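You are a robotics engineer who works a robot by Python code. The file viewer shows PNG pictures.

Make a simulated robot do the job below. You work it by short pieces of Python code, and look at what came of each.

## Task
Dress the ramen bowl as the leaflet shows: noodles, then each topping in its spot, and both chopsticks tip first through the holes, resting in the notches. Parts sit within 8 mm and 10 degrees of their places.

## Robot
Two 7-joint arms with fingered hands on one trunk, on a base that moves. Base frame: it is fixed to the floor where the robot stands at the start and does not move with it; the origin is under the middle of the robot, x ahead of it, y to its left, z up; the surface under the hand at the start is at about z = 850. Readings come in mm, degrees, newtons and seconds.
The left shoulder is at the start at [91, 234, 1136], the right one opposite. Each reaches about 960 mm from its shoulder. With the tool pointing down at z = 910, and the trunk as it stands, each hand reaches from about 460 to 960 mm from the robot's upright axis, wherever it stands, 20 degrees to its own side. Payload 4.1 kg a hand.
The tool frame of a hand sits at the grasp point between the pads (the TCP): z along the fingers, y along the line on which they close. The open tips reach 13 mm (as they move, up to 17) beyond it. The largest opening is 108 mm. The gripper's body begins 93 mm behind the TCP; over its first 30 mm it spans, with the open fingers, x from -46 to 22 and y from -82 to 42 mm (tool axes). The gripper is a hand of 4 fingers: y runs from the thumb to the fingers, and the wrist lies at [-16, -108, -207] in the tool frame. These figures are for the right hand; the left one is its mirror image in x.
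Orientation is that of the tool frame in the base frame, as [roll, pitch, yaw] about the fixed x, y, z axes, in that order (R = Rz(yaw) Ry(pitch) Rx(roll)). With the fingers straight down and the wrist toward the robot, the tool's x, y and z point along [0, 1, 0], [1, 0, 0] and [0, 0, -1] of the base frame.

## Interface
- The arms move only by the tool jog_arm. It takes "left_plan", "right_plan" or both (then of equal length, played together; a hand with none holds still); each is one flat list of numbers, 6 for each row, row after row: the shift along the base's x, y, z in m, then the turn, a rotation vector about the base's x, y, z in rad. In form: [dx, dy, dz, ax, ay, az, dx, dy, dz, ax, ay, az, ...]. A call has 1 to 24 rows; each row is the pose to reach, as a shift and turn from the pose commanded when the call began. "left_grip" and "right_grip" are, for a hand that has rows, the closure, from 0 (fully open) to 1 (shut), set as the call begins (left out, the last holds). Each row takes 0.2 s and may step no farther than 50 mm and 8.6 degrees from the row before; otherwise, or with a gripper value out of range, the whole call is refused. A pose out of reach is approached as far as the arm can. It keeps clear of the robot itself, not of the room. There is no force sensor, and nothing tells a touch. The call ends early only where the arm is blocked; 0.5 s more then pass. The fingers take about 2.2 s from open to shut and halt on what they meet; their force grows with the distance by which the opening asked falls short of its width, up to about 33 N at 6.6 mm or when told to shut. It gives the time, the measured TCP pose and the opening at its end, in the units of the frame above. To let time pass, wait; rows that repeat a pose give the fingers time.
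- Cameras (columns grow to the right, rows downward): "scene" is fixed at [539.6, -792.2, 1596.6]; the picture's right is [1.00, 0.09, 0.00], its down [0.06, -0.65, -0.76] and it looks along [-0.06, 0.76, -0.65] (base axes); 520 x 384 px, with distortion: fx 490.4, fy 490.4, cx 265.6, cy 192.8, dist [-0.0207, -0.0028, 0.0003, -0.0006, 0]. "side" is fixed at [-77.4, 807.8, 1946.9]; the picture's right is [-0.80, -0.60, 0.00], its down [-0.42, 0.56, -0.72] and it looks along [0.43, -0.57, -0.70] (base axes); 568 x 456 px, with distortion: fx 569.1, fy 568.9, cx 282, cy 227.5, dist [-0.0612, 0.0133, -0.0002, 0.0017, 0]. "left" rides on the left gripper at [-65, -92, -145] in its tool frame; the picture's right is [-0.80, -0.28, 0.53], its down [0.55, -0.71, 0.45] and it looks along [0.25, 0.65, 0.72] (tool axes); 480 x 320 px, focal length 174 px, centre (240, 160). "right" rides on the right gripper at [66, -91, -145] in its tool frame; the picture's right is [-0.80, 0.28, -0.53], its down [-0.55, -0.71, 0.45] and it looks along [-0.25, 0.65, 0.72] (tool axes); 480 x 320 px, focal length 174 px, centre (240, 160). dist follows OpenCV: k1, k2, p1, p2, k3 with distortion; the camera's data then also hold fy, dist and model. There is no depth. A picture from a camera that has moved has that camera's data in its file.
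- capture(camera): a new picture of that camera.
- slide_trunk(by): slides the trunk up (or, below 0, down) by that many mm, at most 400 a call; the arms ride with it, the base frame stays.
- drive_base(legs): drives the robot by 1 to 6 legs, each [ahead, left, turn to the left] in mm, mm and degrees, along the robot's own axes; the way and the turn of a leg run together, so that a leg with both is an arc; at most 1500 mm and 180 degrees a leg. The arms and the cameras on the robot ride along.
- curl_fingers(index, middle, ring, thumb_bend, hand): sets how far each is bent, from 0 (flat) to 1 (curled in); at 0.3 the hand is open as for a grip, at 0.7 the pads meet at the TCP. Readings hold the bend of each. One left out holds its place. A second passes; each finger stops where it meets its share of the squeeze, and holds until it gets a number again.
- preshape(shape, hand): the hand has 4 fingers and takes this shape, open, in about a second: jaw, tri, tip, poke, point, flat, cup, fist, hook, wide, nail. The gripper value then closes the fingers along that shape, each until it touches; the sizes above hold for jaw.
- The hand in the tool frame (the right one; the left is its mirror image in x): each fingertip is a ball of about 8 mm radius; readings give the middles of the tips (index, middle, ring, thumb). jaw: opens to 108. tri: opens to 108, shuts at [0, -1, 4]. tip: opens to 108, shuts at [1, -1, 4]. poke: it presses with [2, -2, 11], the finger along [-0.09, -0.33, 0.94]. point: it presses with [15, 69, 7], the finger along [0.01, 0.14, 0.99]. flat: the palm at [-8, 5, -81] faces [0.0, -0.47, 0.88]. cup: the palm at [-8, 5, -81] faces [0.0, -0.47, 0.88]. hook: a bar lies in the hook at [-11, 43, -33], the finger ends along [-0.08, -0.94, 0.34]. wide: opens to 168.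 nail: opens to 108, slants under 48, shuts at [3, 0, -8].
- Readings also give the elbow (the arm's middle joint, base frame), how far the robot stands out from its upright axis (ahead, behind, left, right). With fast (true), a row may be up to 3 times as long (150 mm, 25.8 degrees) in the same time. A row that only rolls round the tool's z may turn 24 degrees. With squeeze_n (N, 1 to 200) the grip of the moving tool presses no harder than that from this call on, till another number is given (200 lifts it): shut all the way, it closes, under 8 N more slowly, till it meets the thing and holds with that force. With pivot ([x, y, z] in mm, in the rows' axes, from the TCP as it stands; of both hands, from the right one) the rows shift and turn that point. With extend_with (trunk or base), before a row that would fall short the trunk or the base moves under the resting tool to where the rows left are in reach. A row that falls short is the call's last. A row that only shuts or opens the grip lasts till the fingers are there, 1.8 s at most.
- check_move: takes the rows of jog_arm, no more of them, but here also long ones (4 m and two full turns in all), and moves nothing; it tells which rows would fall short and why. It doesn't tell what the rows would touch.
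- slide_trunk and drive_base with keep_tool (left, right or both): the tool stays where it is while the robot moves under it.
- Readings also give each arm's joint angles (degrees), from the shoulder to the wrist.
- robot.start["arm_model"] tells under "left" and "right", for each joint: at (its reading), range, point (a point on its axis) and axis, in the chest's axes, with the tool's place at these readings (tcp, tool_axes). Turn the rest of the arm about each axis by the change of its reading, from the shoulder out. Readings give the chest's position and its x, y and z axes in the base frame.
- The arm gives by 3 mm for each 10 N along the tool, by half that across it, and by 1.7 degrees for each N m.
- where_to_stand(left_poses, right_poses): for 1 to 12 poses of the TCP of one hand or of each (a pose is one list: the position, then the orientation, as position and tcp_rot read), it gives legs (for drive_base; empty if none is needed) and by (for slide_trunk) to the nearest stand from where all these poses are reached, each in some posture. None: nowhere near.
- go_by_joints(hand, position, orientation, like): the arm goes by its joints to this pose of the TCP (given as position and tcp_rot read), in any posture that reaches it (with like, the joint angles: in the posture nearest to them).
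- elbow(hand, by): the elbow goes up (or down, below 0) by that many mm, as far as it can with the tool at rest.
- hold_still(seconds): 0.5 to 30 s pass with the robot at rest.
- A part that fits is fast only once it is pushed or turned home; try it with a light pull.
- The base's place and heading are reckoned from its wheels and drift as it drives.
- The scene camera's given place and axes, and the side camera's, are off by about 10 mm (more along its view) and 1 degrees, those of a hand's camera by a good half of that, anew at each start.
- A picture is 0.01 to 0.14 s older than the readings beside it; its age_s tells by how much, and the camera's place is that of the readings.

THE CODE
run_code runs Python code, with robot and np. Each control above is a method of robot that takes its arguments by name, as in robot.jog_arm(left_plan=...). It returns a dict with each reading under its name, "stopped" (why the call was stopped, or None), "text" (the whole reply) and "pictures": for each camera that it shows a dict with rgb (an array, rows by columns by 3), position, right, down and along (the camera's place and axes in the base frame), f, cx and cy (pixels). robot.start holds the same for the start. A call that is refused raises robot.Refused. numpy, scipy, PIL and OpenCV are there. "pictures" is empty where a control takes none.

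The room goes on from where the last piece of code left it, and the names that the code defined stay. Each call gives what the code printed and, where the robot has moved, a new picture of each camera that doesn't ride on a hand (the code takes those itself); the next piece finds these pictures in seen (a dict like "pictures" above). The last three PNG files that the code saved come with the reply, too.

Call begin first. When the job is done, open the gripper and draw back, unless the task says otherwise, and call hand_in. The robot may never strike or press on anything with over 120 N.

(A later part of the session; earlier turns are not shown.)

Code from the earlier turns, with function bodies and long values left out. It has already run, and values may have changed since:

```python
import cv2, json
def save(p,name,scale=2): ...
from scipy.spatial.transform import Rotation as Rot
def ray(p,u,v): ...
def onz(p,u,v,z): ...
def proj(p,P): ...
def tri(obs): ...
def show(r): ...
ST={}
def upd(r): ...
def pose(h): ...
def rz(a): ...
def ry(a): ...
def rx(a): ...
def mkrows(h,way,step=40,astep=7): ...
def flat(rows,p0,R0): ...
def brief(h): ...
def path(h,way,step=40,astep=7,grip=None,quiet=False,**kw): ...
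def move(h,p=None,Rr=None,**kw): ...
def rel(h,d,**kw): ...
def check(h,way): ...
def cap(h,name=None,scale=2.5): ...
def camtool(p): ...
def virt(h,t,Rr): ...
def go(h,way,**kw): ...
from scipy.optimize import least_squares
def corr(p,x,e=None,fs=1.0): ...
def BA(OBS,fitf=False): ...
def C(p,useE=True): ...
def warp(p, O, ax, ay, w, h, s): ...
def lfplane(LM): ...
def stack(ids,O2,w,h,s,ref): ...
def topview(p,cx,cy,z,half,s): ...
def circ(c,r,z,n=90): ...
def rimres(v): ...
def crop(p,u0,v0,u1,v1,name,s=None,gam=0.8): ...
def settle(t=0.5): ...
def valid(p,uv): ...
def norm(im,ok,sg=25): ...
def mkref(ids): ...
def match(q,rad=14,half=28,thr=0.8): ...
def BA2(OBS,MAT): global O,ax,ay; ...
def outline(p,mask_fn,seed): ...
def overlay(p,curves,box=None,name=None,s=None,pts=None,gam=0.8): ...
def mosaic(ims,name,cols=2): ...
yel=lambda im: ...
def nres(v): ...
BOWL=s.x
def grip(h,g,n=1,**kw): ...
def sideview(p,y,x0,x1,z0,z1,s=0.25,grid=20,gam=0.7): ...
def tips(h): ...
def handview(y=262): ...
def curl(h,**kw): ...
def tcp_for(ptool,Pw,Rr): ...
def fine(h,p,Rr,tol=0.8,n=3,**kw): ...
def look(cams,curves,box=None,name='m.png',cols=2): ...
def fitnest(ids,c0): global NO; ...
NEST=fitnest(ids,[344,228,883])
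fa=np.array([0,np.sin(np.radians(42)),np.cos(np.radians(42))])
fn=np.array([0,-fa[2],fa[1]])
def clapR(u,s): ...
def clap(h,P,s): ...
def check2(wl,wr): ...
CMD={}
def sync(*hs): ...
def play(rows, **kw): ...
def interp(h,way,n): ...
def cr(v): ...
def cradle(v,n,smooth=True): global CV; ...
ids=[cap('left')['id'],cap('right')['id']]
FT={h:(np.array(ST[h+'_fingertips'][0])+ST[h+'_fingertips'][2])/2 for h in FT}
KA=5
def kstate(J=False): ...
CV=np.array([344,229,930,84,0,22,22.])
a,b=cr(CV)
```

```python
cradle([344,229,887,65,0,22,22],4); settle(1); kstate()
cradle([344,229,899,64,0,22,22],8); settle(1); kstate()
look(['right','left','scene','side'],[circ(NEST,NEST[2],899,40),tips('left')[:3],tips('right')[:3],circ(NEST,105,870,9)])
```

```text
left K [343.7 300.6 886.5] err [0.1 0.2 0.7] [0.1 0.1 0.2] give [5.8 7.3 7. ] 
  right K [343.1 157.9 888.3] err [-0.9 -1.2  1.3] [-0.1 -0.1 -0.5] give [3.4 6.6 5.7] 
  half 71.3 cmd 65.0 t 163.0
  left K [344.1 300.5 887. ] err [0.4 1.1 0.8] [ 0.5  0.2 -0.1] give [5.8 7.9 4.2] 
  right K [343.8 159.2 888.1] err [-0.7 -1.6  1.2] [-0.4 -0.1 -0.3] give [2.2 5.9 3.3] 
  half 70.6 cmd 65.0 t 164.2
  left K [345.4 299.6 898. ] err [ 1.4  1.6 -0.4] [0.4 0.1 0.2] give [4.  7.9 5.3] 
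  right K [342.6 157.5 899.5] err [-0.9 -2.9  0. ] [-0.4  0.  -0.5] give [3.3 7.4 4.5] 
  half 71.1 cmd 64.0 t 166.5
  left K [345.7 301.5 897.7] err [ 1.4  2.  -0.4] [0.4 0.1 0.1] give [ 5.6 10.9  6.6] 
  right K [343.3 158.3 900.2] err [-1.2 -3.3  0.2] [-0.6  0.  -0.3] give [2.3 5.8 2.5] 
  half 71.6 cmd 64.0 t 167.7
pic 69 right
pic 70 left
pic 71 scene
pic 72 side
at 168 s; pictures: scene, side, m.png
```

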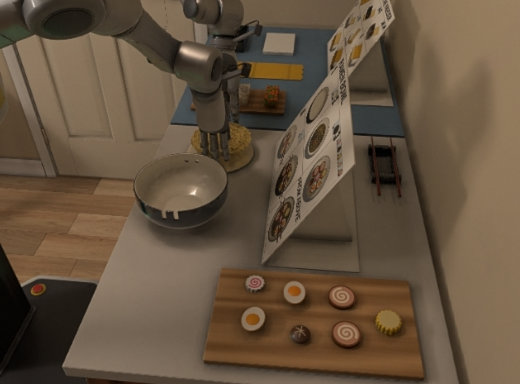

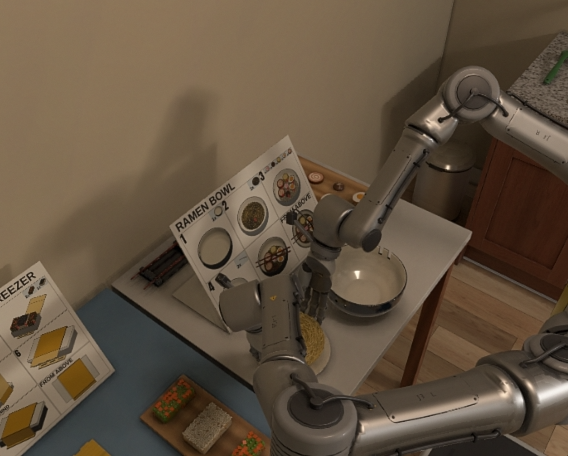

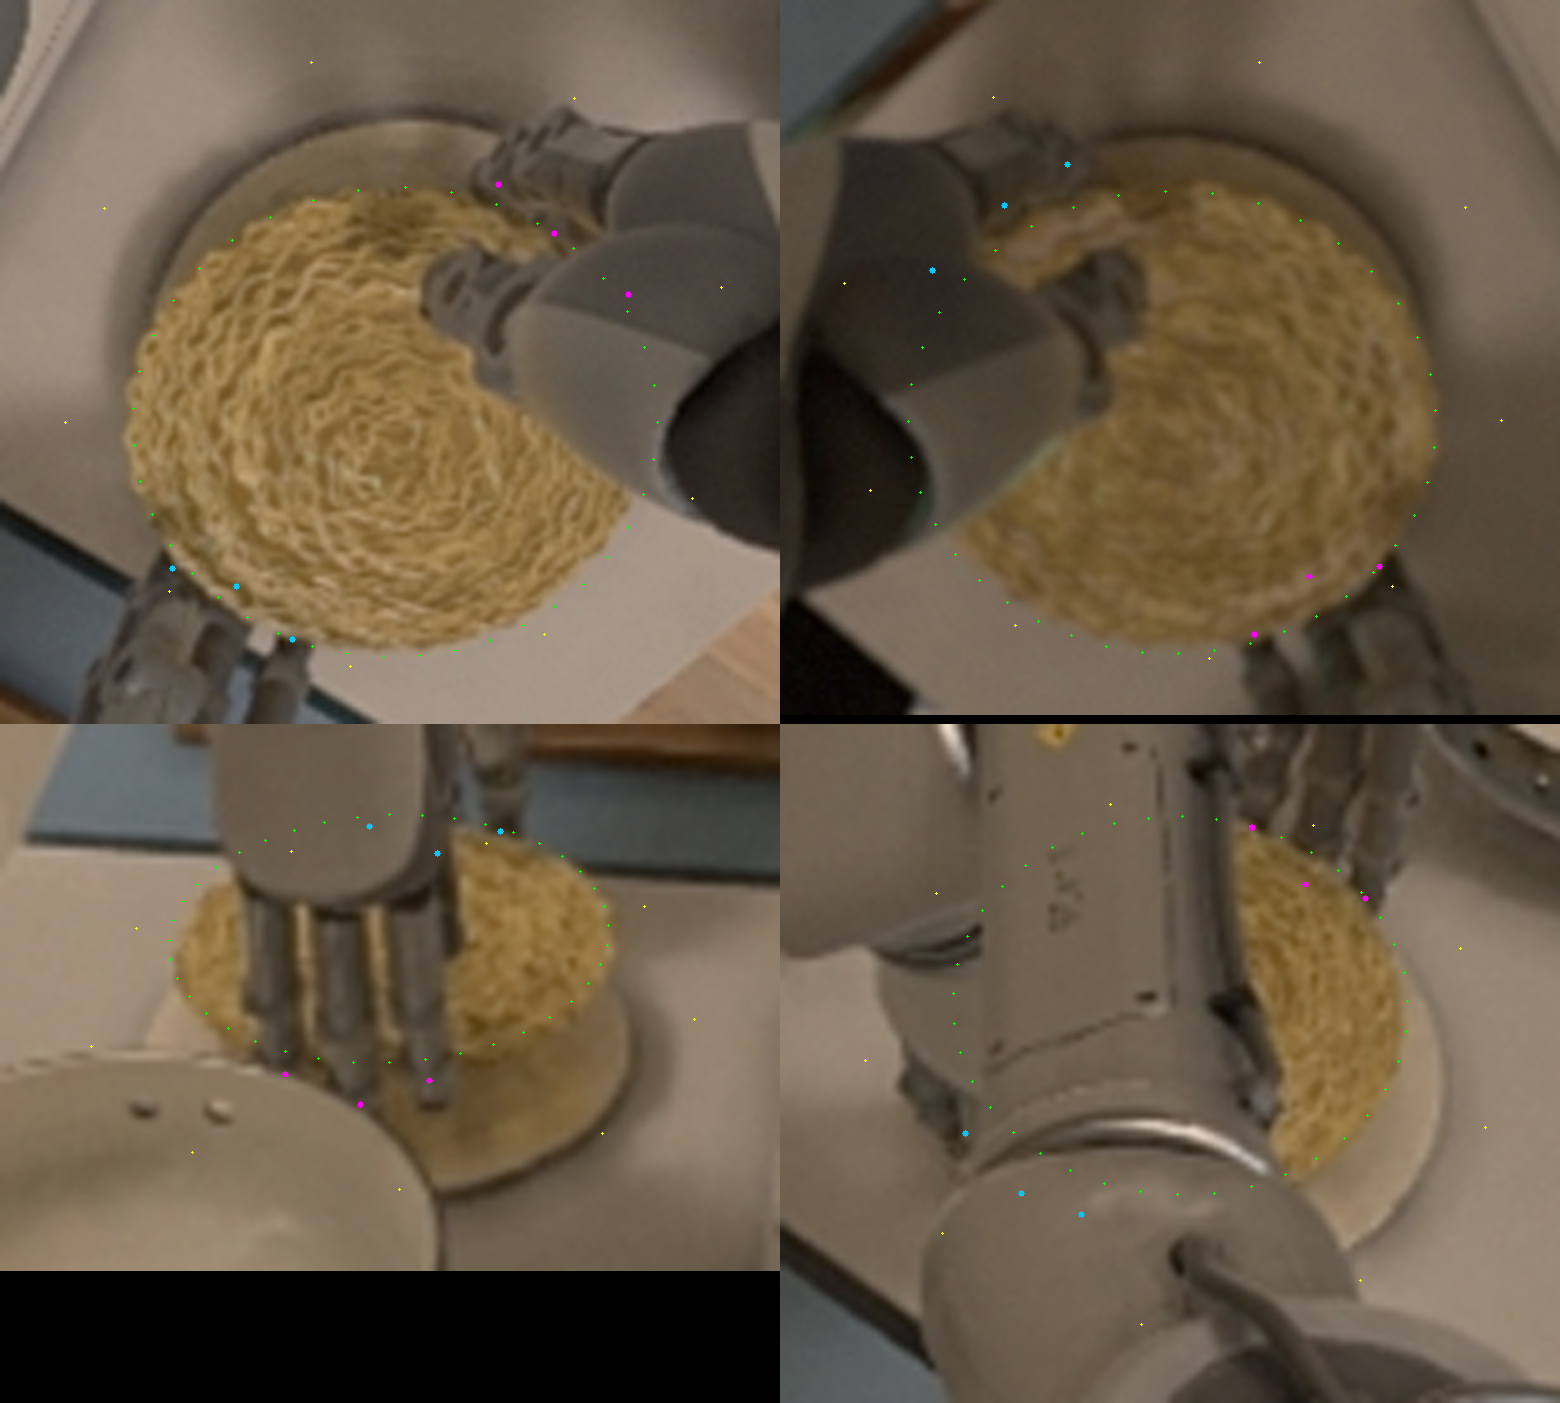

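```python
def tcirc(v,r=75.5,n=60):
    return Rot.from_rotvec([np.radians(v[3]),np.radians(v[4]),0]).apply(circ([0,0],r,0,n))+v[:3]
def nestpose(v0,cams=('left','right','scene','side'),name='m.png',r=75.5):
    qs=[C(cap(c)) for c in cams]; obs=[]
    for q in qs:
        im=cv2.GaussianBlur(cv2.resize(q['rgb'].astype(np.float32),None,fx=3,fy=3,interpolation=cv2.INTER_CUBIC),(0,0),2)
        m=cv2.morphologyEx((yel(im)&(im[...,0]>60)).astype(np.uint8),cv2.MORPH_CLOSE,np.ones((7,7)))
        cs,_=cv2.findContours(m,cv2.RETR_EXTERNAL,cv2.CHAIN_APPROX_NONE)
        pts=np.concatenate([c[:,0] for c in cs if len(c)>100]+[np.zeros((1,2))])[::(10 if q['cam'] in('left','right') else 5)]; pts=(pts+.5)/3
        rs=[ray(q,*u) for u in pts]; obs.append((rs[0][0],np.array([d for _,d in rs])))
    def rr(v):
        n=Rot.from_rotvec([np.radians(v[3]),np.radians(v[4]),0]).apply([0,0,1]); out=[]
        for o,D in obs:
            P=o+D*(((v[:3]-o)@n)/(D@n))[:,None]; out.append(np.linalg.norm(P-v[:3],axis=1)-r)
        return np.concatenate(out)
    v=np.array(v0,float)
    for lim in (14,6,3):
        k=np.abs(rr(v))<lim; v=least_squares(lambda x:rr(x)[k],v,loss='cauchy',f_scale=1.).x
    print('nest pose',v.round(1),'n',k.sum())
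    if name: mosaic([overlay(q,[tcirc(v,r),tips('left')[:3],tips('right')[:3],tcirc(v,105,9)]) for q in qs],name)
    return v
NP=nestpose([343,229,897,0,0],name=None)
settle(4); kstate()
NP=nestpose(NP)
```

```text
pic 73 left
pic 74 right
pic 75 scene
pic 76 side
nest pose [343.7 227.8 894.7  -1.   -1.2] n 209
  left K [344.1 301.4 897.3] err [ 0.6  2.5 -1.1] [ 0.5  0.2 -0. ] give [4.8 8.3 5.9] 
  right K [343.4 158.6 900.5] err [-0.2 -4.   0.1] [-0.6  0.1 -0.2] give [0.2 5.1 2.5] 
  half 71.4 cmd 64.0 t 172.1
pic 77 left
pic 78 right
pic 79 scene
pic 80 side
nest pose [344.  227.6 895.3  -0.5  -1. ] n 202
at 172 s; pictures: scene, side, m.png
```

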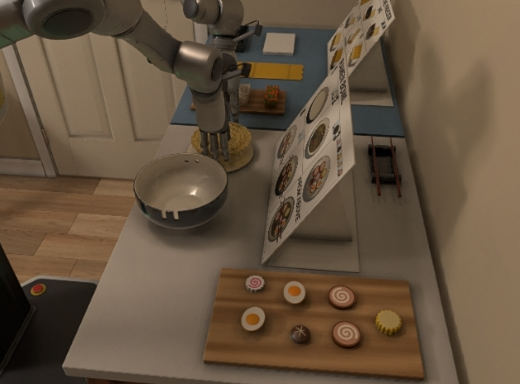

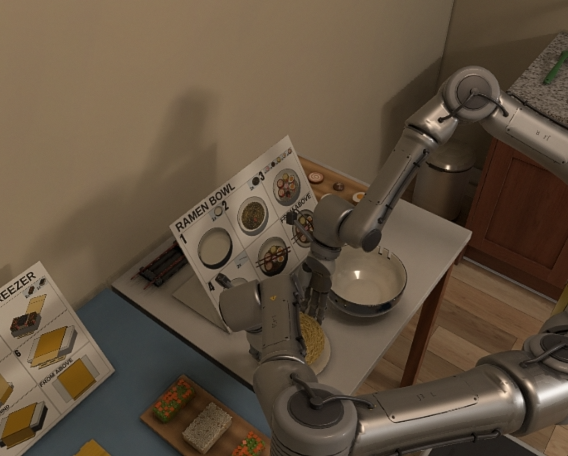

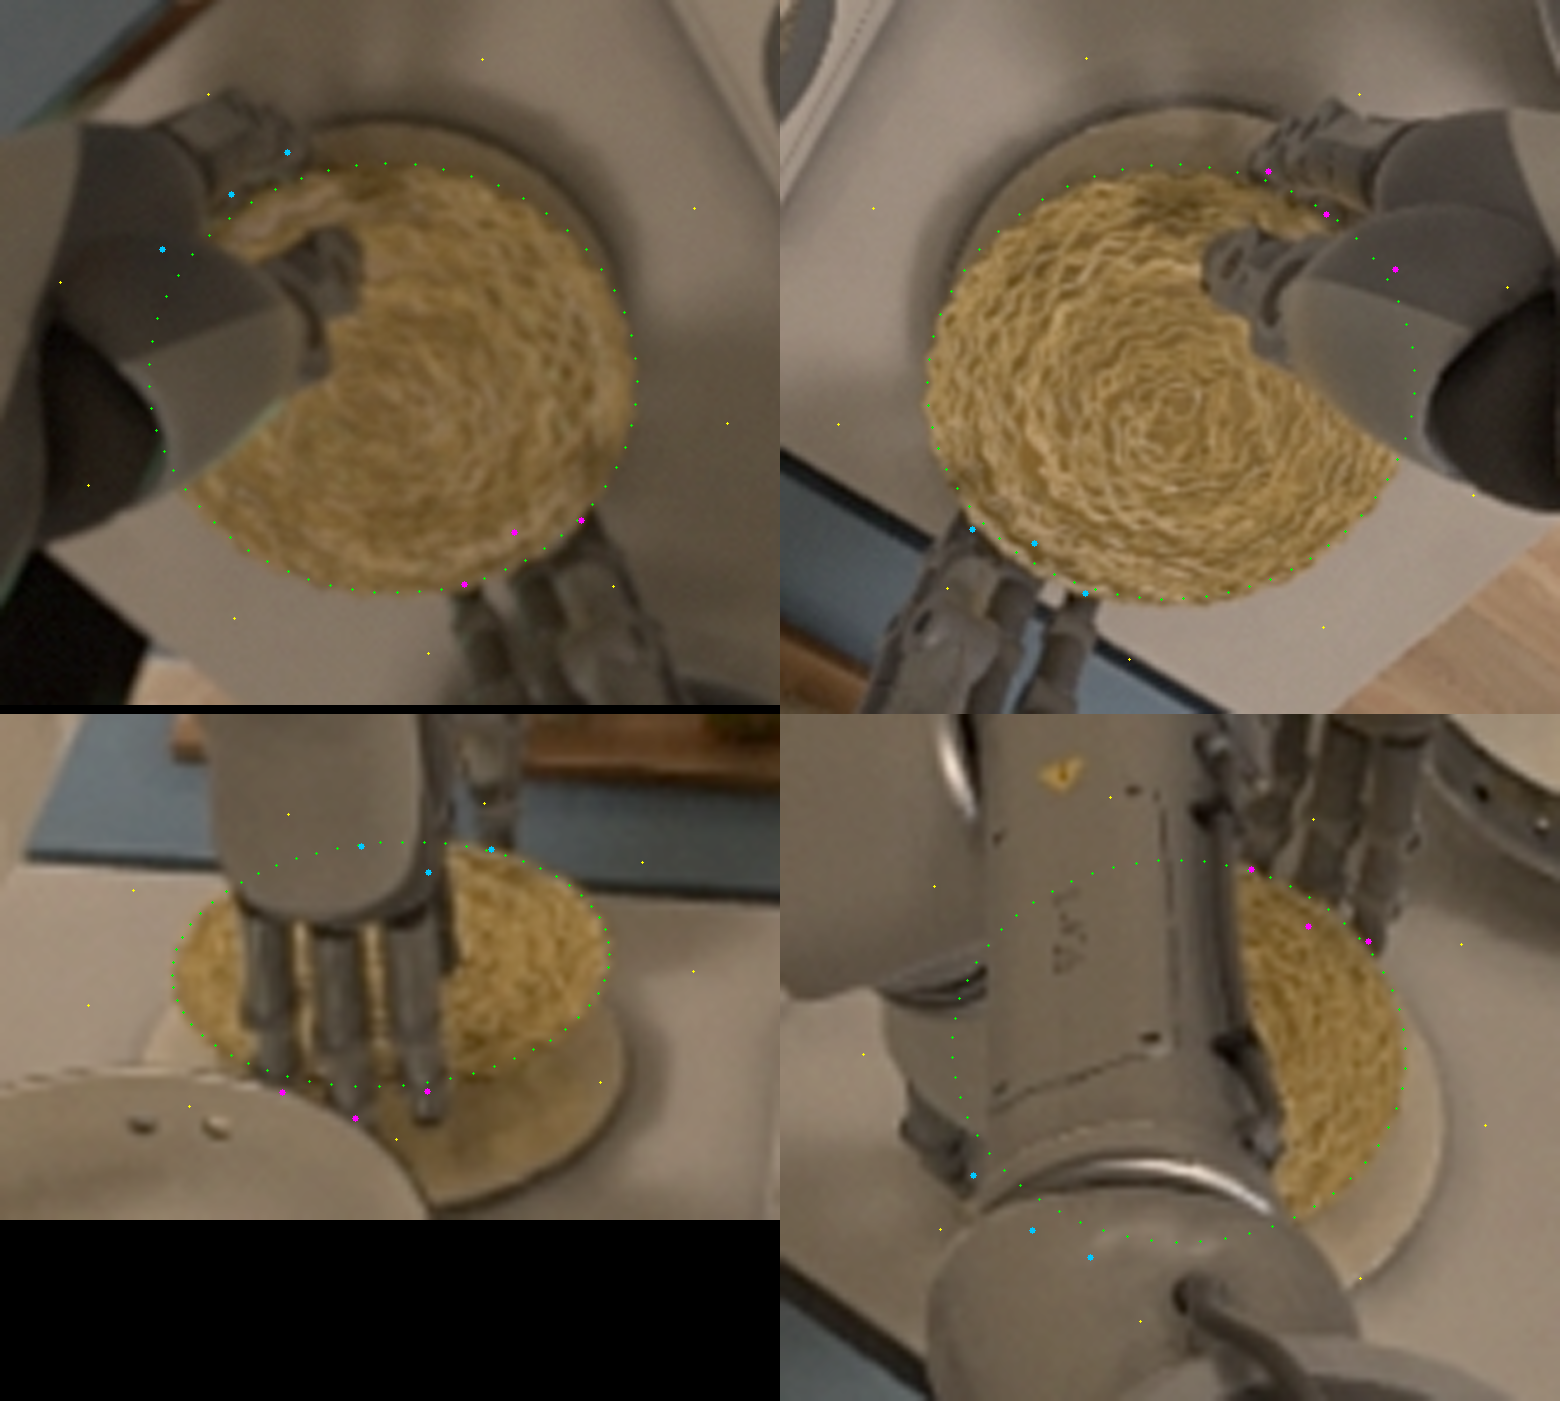

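```python
cradle([344,229,920,63,0,22,22],10); NP=nestpose(NP+[0,0,21,0,0],name=None)
if NP[2]>911:
    cradle([344,229,992,63,0,22,22],20); NP=nestpose(NP+[0,0,72,0,0])
```

```text
left K [344.4 302.5 918.3] err [ 0.7  3.8 -1. ] [ 0.6  0.2 -0. ] give [5.9 8.3 6.2] 
  right K [343.6 158.7 921.2] err [-0.6 -4.2 -0.2] [-0.7  0.  -0.3] give [2.4 5.4 1.3] 
  half 71.9 cmd 63.0 t 174.6
pic 81 left
pic 82 right
pic 83 scene
pic 84 side
nest pose [344.3 228.4 915.4  -1.8  -0.4] n 204
  left K [344.3 300.7 992. ] err [0.2 1.2 0.1] [ 0.8  0.1 -0. ] give [ 5.5 11.2  7.3] 
  right K [341.7 157.9 994.4] err [-2.4 -4.6  0.5] [-0.9  0.  -0.3] give [2.2 8.  1.5] 
  half 71.4 cmd 63.0 t 179.2
pic 85 left
pic 86 right
pic 87 scene
pic 88 side
nest pose [343.9 228.4 988.1  -1.    6.2] n 183
at 179 s; pictures: scene, side, m.png
```

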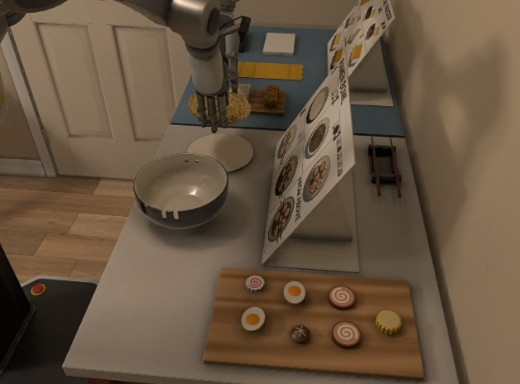

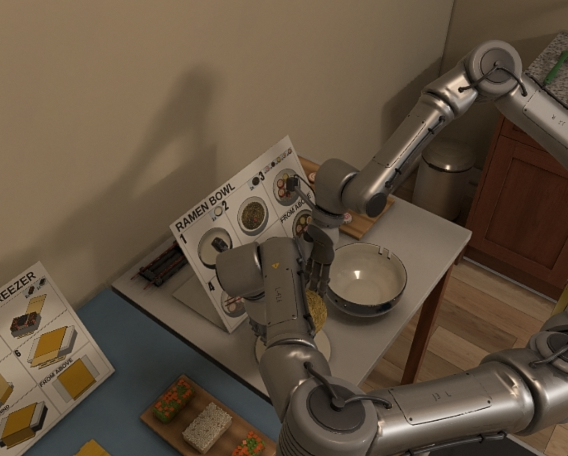

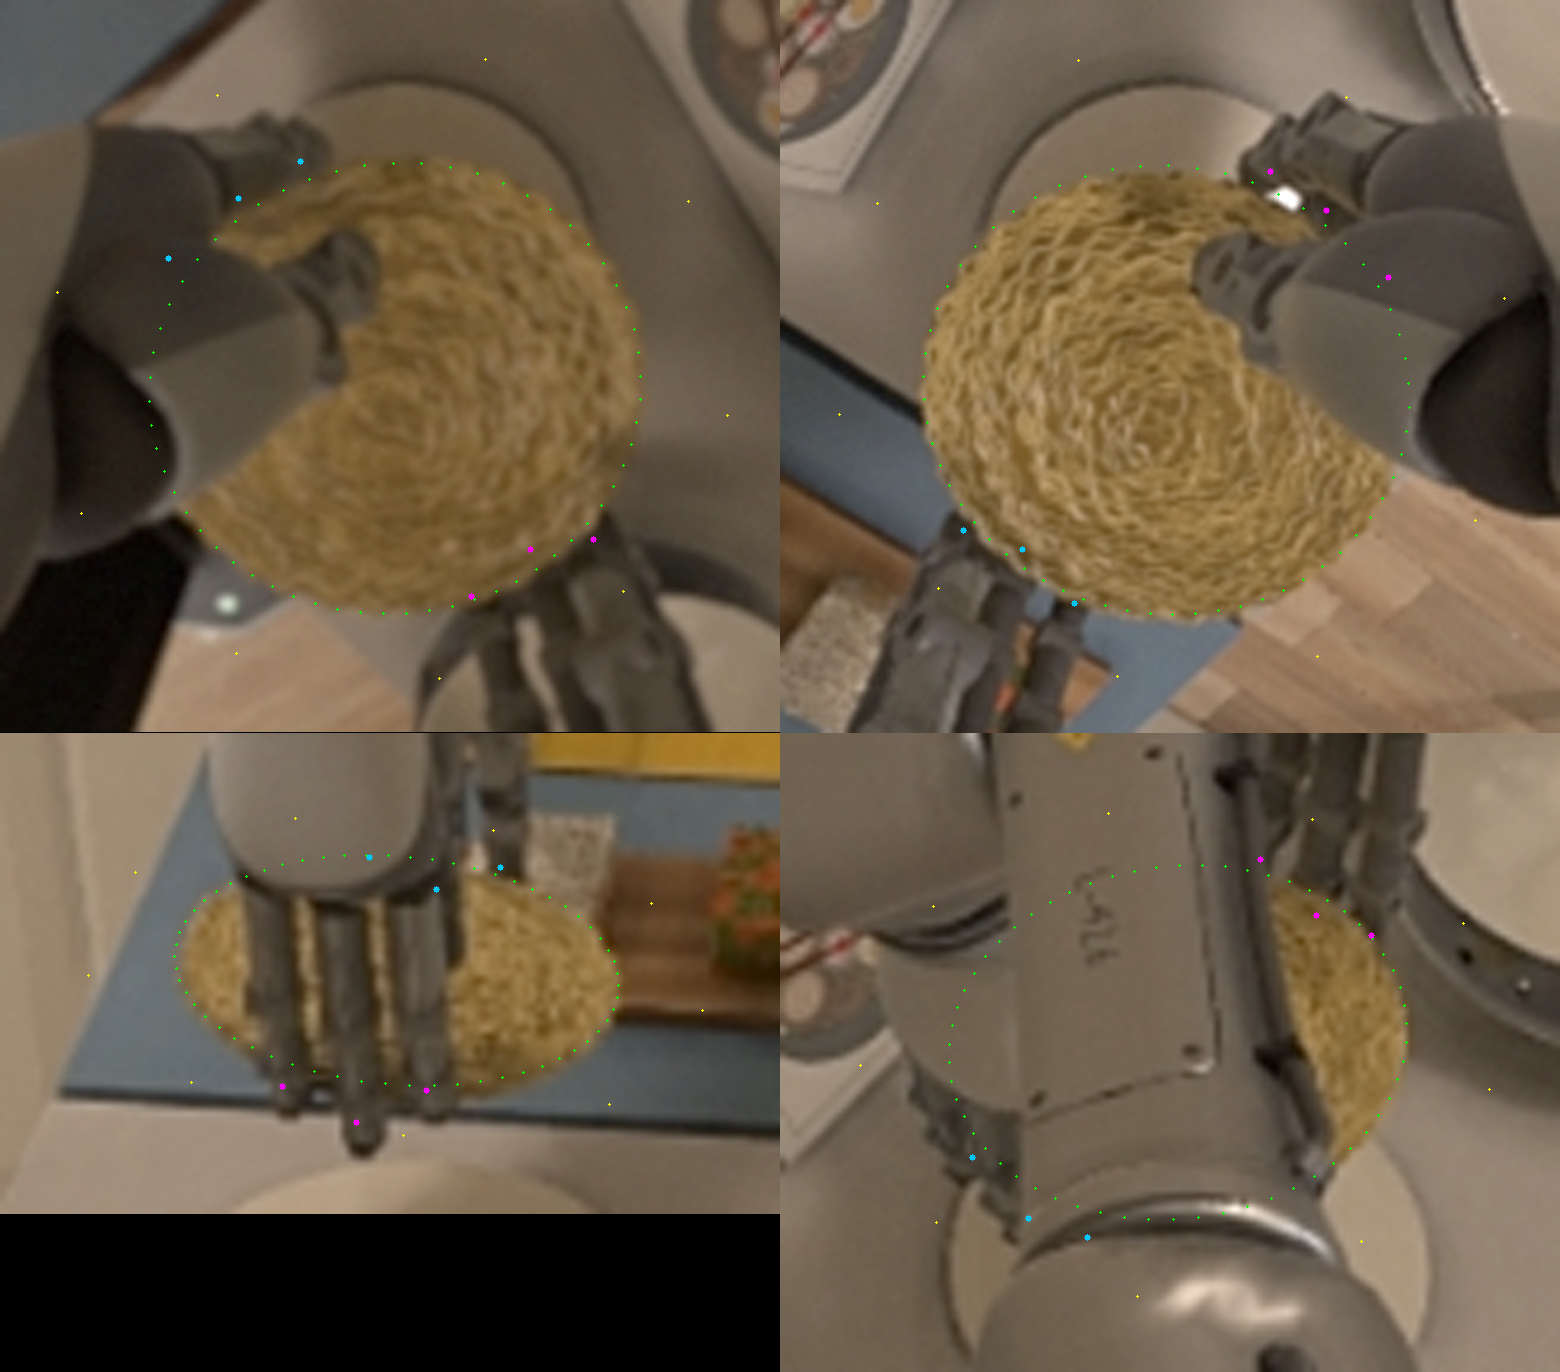

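```python
cradle([320,125,990,63,0,22,22],16); NP=nestpose(NP+[-24,-104,-2,0,0],name=None)
cradle([298.5,18,988,63,0,22,22],16); NP=nestpose(NP+[-21.5,-107,-2,0,0])
```

```text
left K [318.9 198.9 990.4] err [-1.1  2.2 -0.1] [1.  0.1 0.2] give [ 7.2 11.8  7.3] 
  right K [319.9  54.6 990.3] err [-0.2 -4.2 -0.7] [-1.   0.1 -0.3] give [0.8 6.6 3. ] 
  half 72.2 cmd 63.0 t 182.9
pic 89 left
pic 90 right
pic 91 scene
pic 92 side
nest pose [319.6 125.4 984.6  -1.8  10.7] n 210
  left K [297.5  85.2 988.4] err [ 0.4 -0.4  0.3] [ 0.9  0.3 -0. ] give [3.9 6.3 3.4] 
  right K [297.5 -55.  989.6] err [-1.1 -4.7  1.5] [-0.7  0.  -0.4] give [4.3 8.9 4.5] 
  half 70.1 cmd 63.0 t 186.8
pic 93 left
pic 94 right
pic 95 scene
pic 96 side
nest pose [296.3  17.2 983.8  -1.8   9.4] n 219
at 187 s; pictures: scene, side, m.png
```

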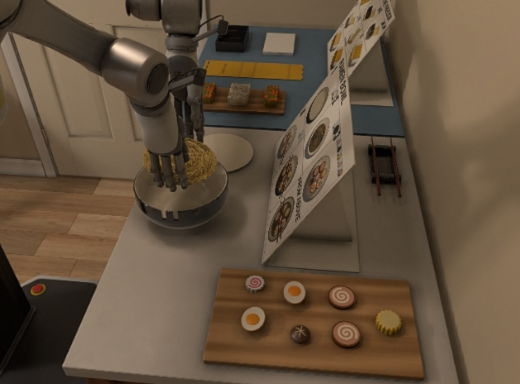

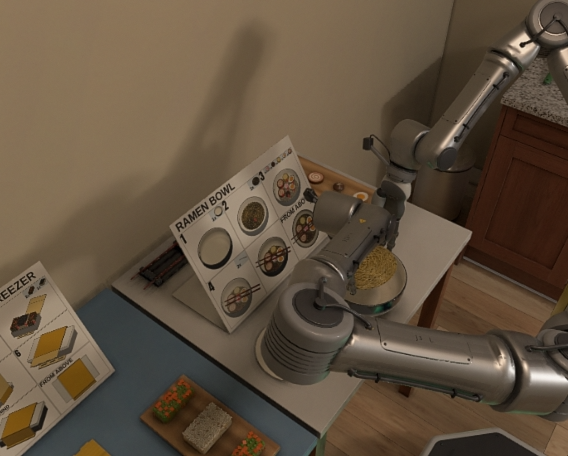

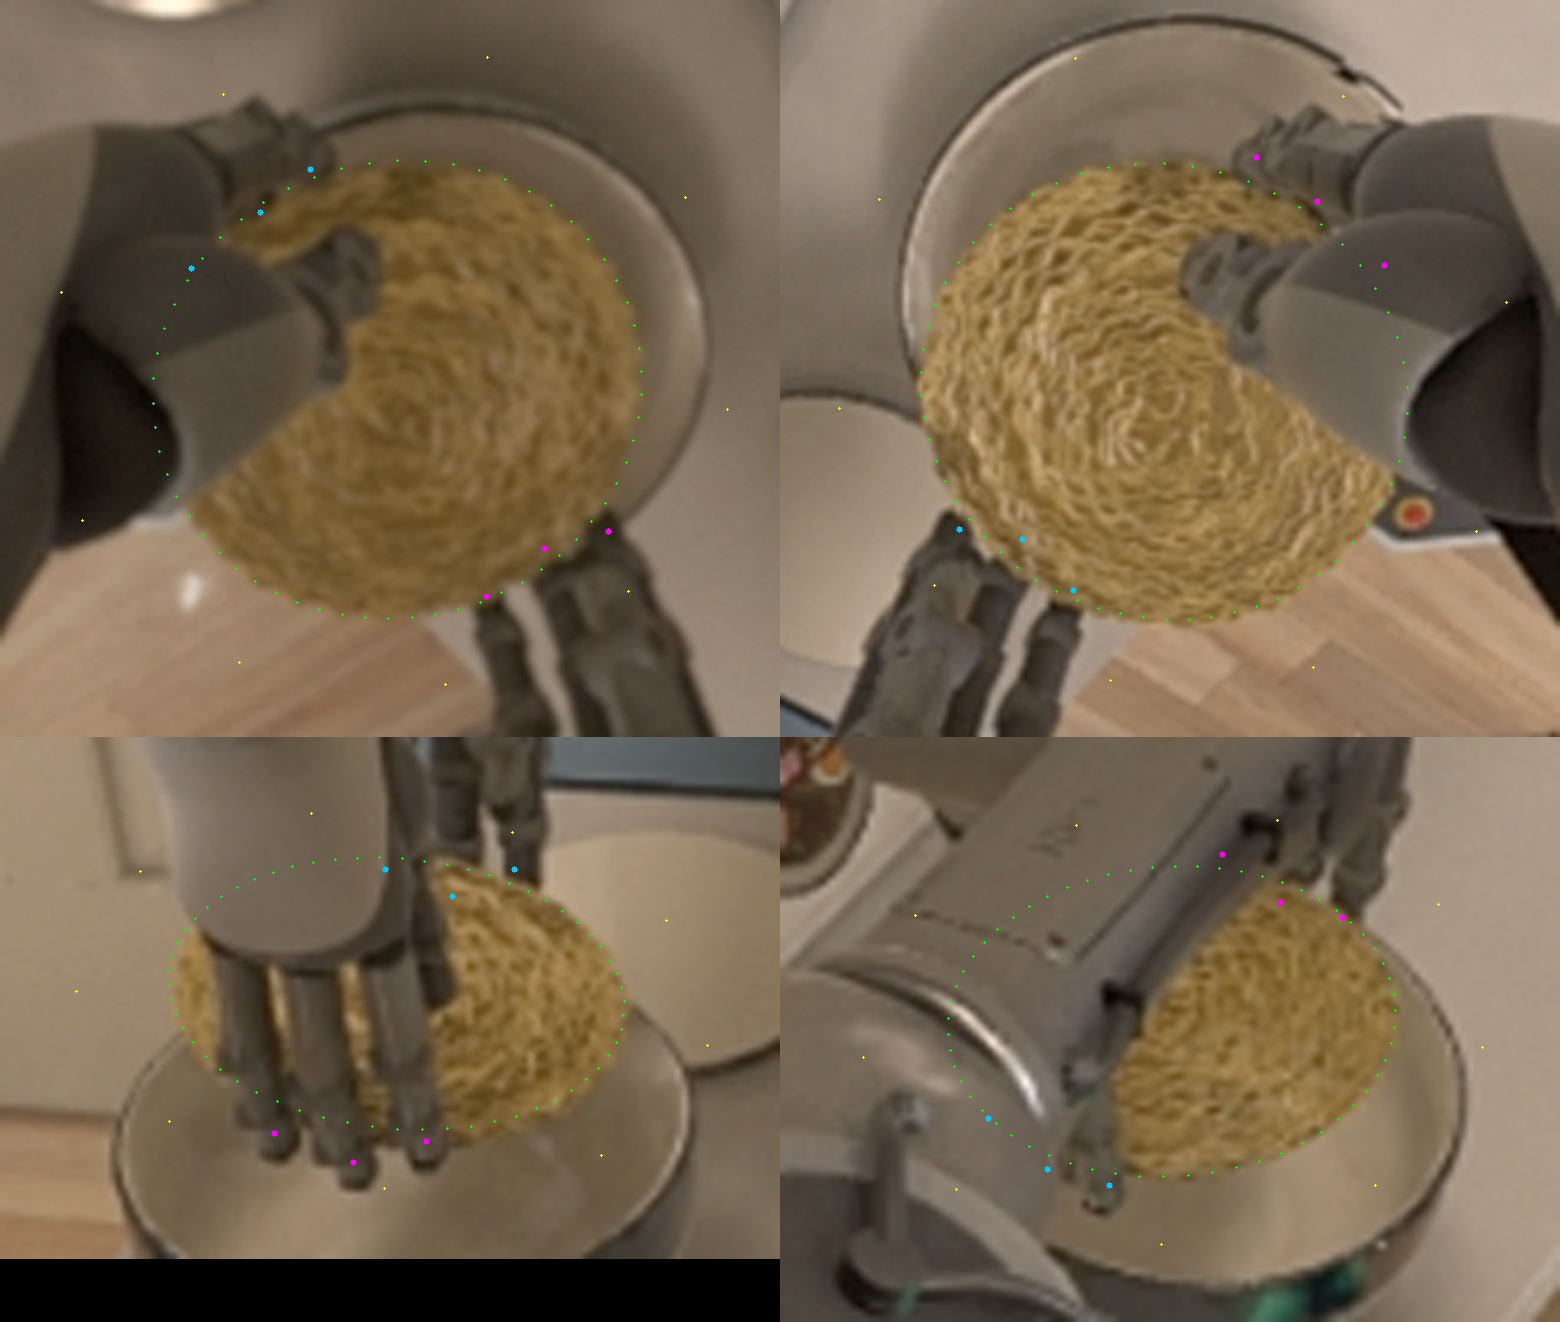

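```python
cradle([299,6,975,63,0,22,22],6)
cradle([299,6,945,63,15,16,17],14); settle(); kstate()
NP=nestpose([297,5,941,14,9])
for h in('left','right'): T=tips(h)[:3]; print(h,np.hypot(T[:,0]-BOWL[0],T[:,1]-BOWL[1]),T[:,2])
```

```text
left K [298.5  76.4 974.1] err [ 0.9  2.4 -1.3] [1.2 0.3 0.1] give [3.9 8.7 3.4] 
  right K [299.1 -66.5 978. ] err [-0.2 -5.4  1.3] [-1.   0.  -0.4] give [1.7 7.6 3.3] 
  half 71.5 cmd 63.0 t 188.5
  left K [299.9  73.5 961.8] err [ 1.2  1.5 -0.7] [1.1 0.2 0.2] give [ 3.2 10.2  4.5] 
  right K [296.  -64.2 930.9] err [-2.9 -5.8  0.5] [-0.7  0.1 -0.6] give [1.7 7.1 3.3] 
  half 70.6 cmd 63.0 t 191.9
  left K [299.6  74.7 960.8] err [ 1.2  1.8 -0.7] [1.1 0.2 0.1] give [ 3.  10.2  7. ] 
  right K [295.9 -64.1 930.2] err [-2.9 -6.   0.4] [-0.8  0.2 -0.5] give [1.6 5.5 3. ] 
  half 71.1 cmd 63.0 t 192.4
pic 97 left
pic 98 right
pic 99 scene
pic 100 side
nest pose [296.7   6.7 941.7  15.   13.8] n 173
left [84.418 84.562 86.887] [954.791 942.382 953.117]
right [72.265 69.483 74.261] [923.697 912.351 922.662]
at 193 s; pictures: scene, side, m.png
```

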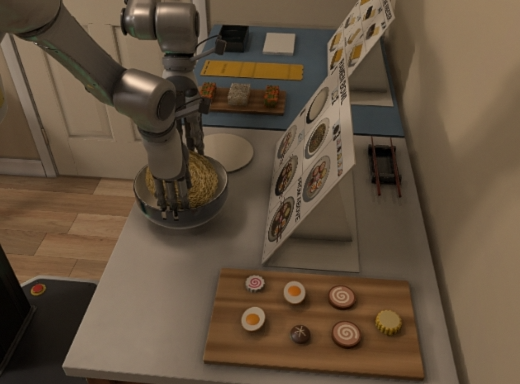

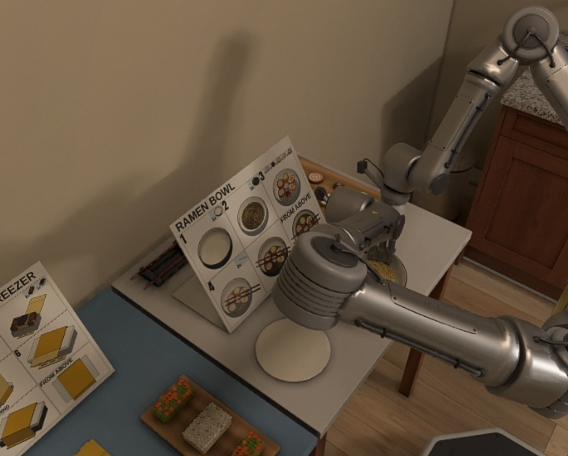

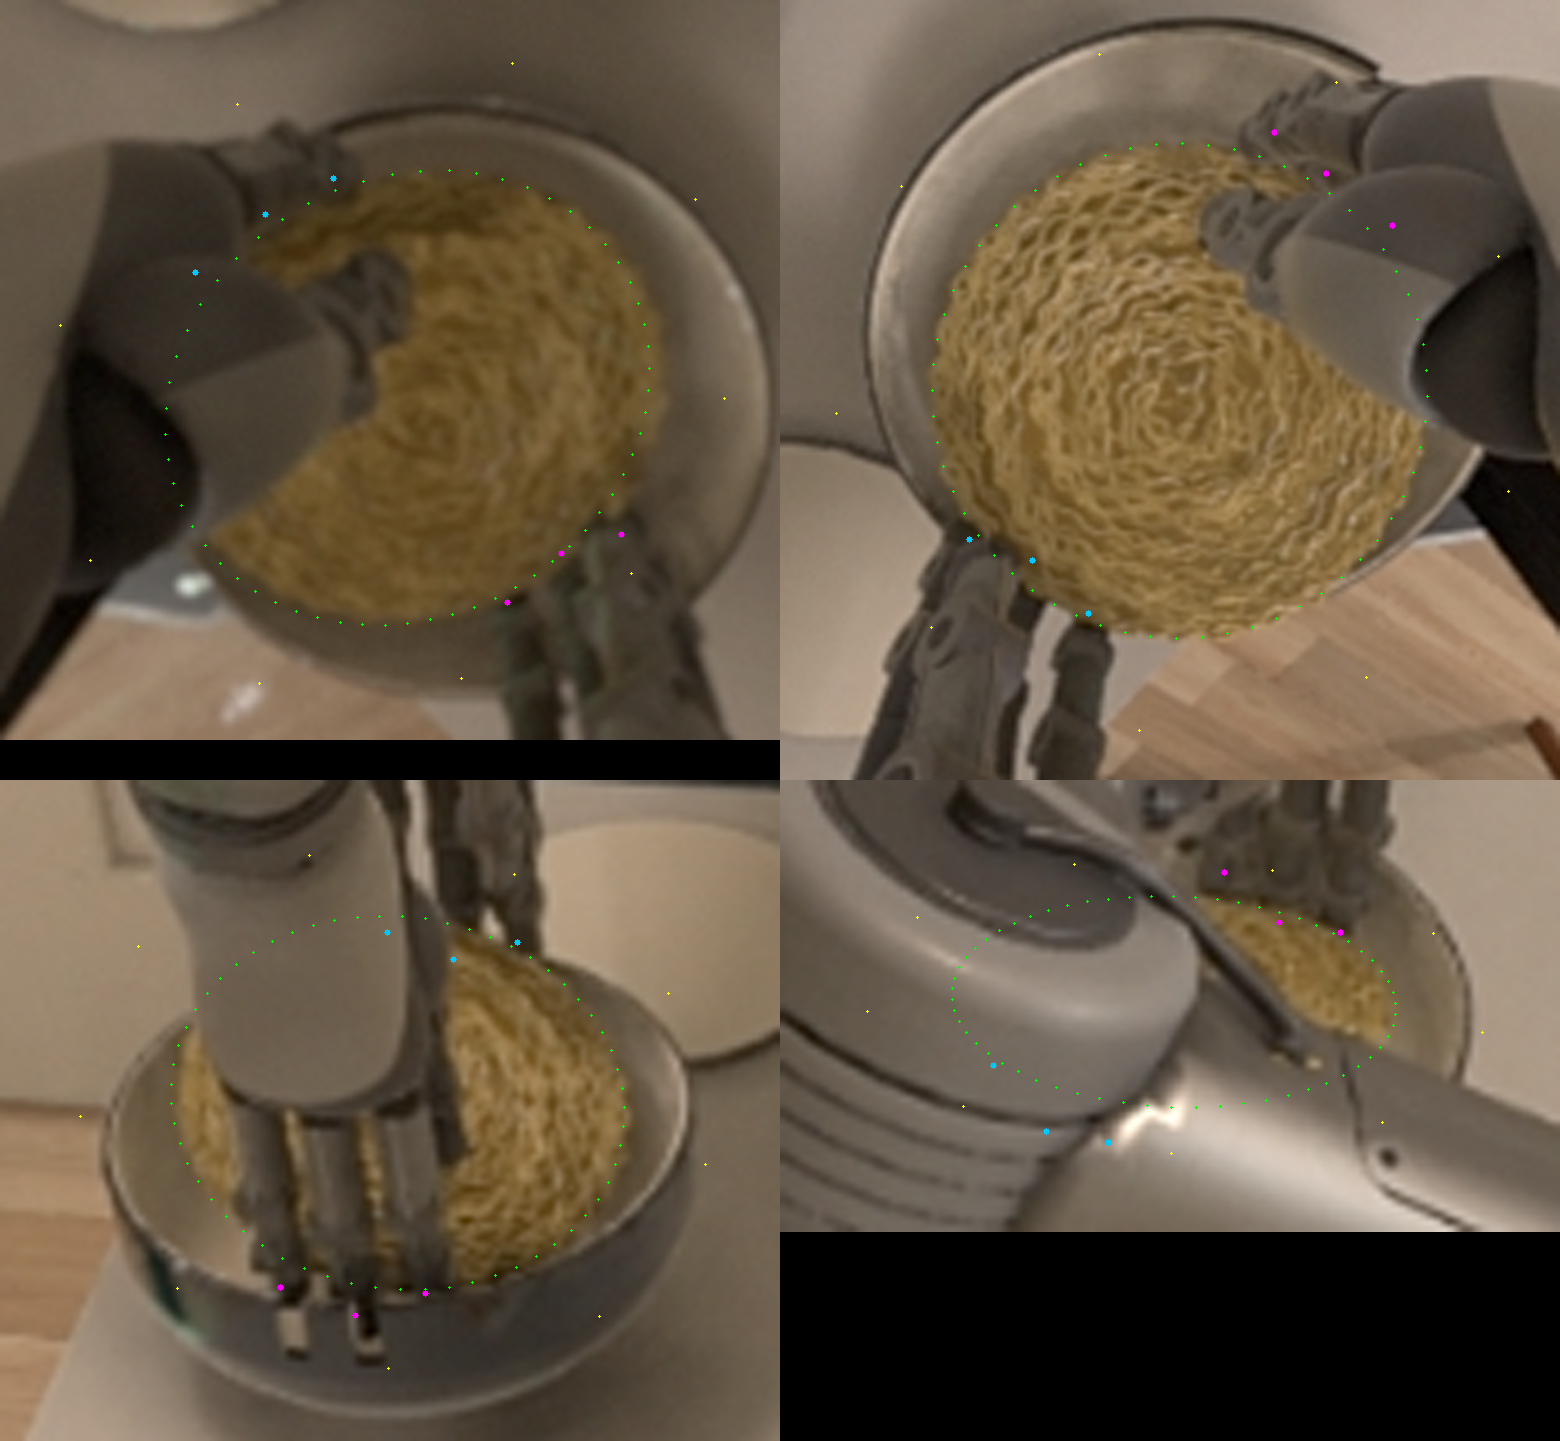

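```python
cradle([299.5,3,944,63,15,16,15],3)
cradle([299.5,3,927,63,15,15,14],8); settle()
for h in('left','right'): T=tips(h)[:3]; print(h,np.hypot(T[:,0]-BOWL[0],T[:,1]-BOWL[1]),T[:,2])
cradle([299.5,1,927,70,14,15,12],6); settle(0.5)
cradle([299.5,-1,930,75,12,14,8],8); settle(1)
for h in('left','right'): T=tips(h)[:3]; print(h,np.hypot(T[:,0]-BOWL[0],T[:,1]-BOWL[1]),T[:,2])
look(['right','left','scene','side'],[circ(BOWL,98.3,941,40),circ(BOWL,75.5,888,40),circ(BOWL,110,900,9)])
```

```text
left K [299.1  69.7 961. ] err [-0.8  0.3  0.3] [0.5 0.  0.2] give [ 4.4 11.2  5.4] 
  right K [297.9 -65.1 929.5] err [-1.8 -4.4  1.1] [-0.3 -0.1 -0.6] give [1.6 5.7 3.2] 
  half 69.2 cmd 63.0 t 194.0
  left K [300.   71.  944.7] err [-0.1  0.6  1.3] [ 0.5 -0.1 -0.1] give [ 6.2 11.7  5.4] 
  right K [298.5 -66.1 914.4] err [-1.2 -4.9  1.8] [-0.6 -0.1 -0.4] give [2.4 5.3 2.3] 
  half 70.2 cmd 63.0 t 196.2
left [82.45  82.087 81.847] [938.403 925.645 935.881]
right [76.208 71.903 73.971] [908.689 895.442 906.217]
  left K [300.1  71.6 943.4] err [ 0.4 -1.4  0.2] [ 0.  -0.  -0.1] give [ 2.1 10.2  6.2] 
  right K [297.4 -68.7 913.2] err [-1.4 -1.2  2.7] [ 0.3  0.1 -0.3] give [0.5 4.1 1.1] 
  half 71.8 cmd 70.0 t 198.7
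  left K [300.   72.5 944.8] err [ 0.2 -3.2  1.8] [-1.4  0.1  0. ] give [3.8 6.8 6.2] 
  right K [299.2 -71.2 915.5] err [-0.2  3.   2.3] [ 1.2  0.2 -0.5] give [0.8 3.7 1.3] 
  half 73.3 cmd 75.0 t 201.4
left [81.823 77.599 82.593] [939.003 928.125 937.079]
right [81.435 80.649 82.349] [910.155 896.941 907.414]
pic 101 right
pic 102 left
pic 103 scene
pic 104 side
at 202 s; pictures: scene, side, m.png
```

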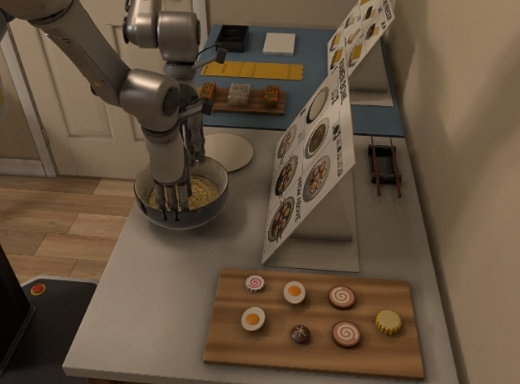

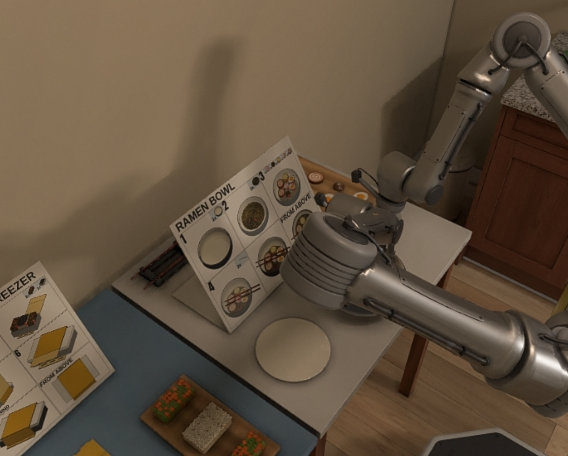

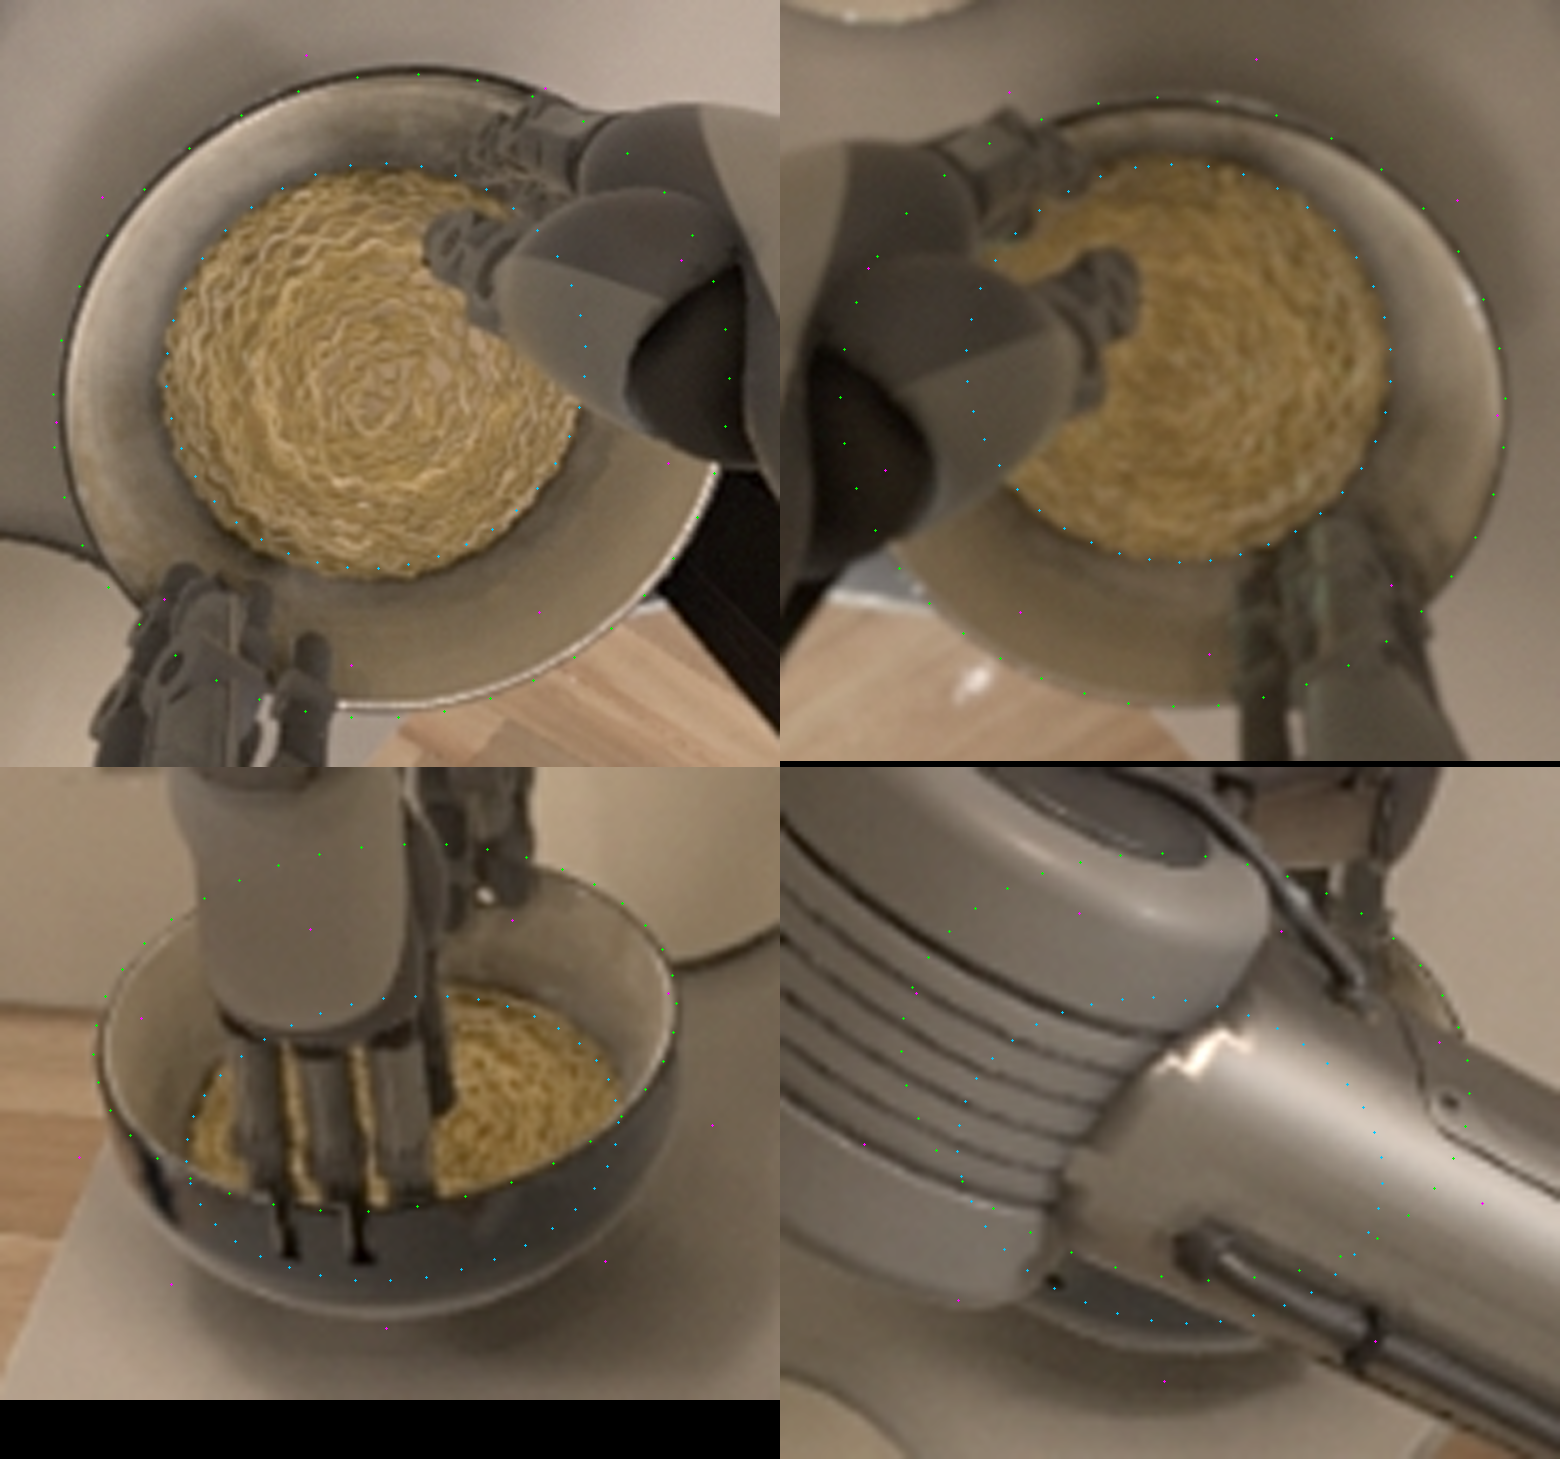

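```python
cradle([299.5,1,932,64,12,14,10],5)
cradle([299.5,1,960,62,10,16,14],6)
cradle([305,1,1040,80,0,20,20],8)
go('left',[clap('left',[330,230,1060],20)])
settle(); p=cap('right','r.png')
go('right',[clap('right',[320,-130,1040],20)]); settle()
NP=nestpose([298,-1,888,0,0])
```

```text
left K [300.3  69.2 944. ] err [ 0.2 -1.3  0.6] [-0.1  0.1  0. ] give [ 8.4 11.3  6.2] 
  right K [299.5 -65.  920.5] err [-0.4 -1.7  1.4] [ 0.1 -0.1 -0.3] give [ 2.2 17.5  1.3] 
  half 68.1 cmd 64.0 t 203.9
  left K [299.4  65.6 970.5] err [0.2 0.6 0.6] [-0.1  0.1  0.2] give [0.2 9.5 6.2] 
  right K [299.2 -62.5 950.5] err [-0.6 -0.9  0.8] [-0.3  0.  -0.5] give [1.3 6.7 1.3] 
  half 64.8 cmd 62.0 t 206.2
  left K [ 305.7   85.4 1039.3] err [ 0.8  1.  -0.1] [0.3 0.  0.1] give [0.2 9.5 6.2] 
  right K [ 305.5  -83.1 1040.4] err [ 0.3 -2.5  0.1] [-0.3  0.2 -0.4] give [1.3 6.7 1.3] 
  half 84.3 cmd 80.0 t 208.2
left t 209.6 [339.9, 162.7, 1140.0] [-117.7, -0.1, 179.8] w 0.3 J [111.7, 77.1, -99.6, 116.6, 129.6, -59.0, 139.5] elb [62.5, 509.8, 1402.6] chest [-230.1, -0.8, 1207.5]  
pic 105 right
right t 211.0 [331.5, -61.5, 1120.4] [-117.7, 0.2, 0.1] w 0.1 J [125.7, 61.6, -116.0, 118.5, 136.5, -41.7, 143.3] elb [100.7, -421.3, 1466.7] chest [-229.9, -0.0, 1204.5]  
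pic 106 left
pic 107 right
pic 108 scene
pic 109 side
nest pose [297.6   1.1 890.2  -1.8   1.2] n 135
at 211 s; pictures: scene, side, r.png, m.png
```

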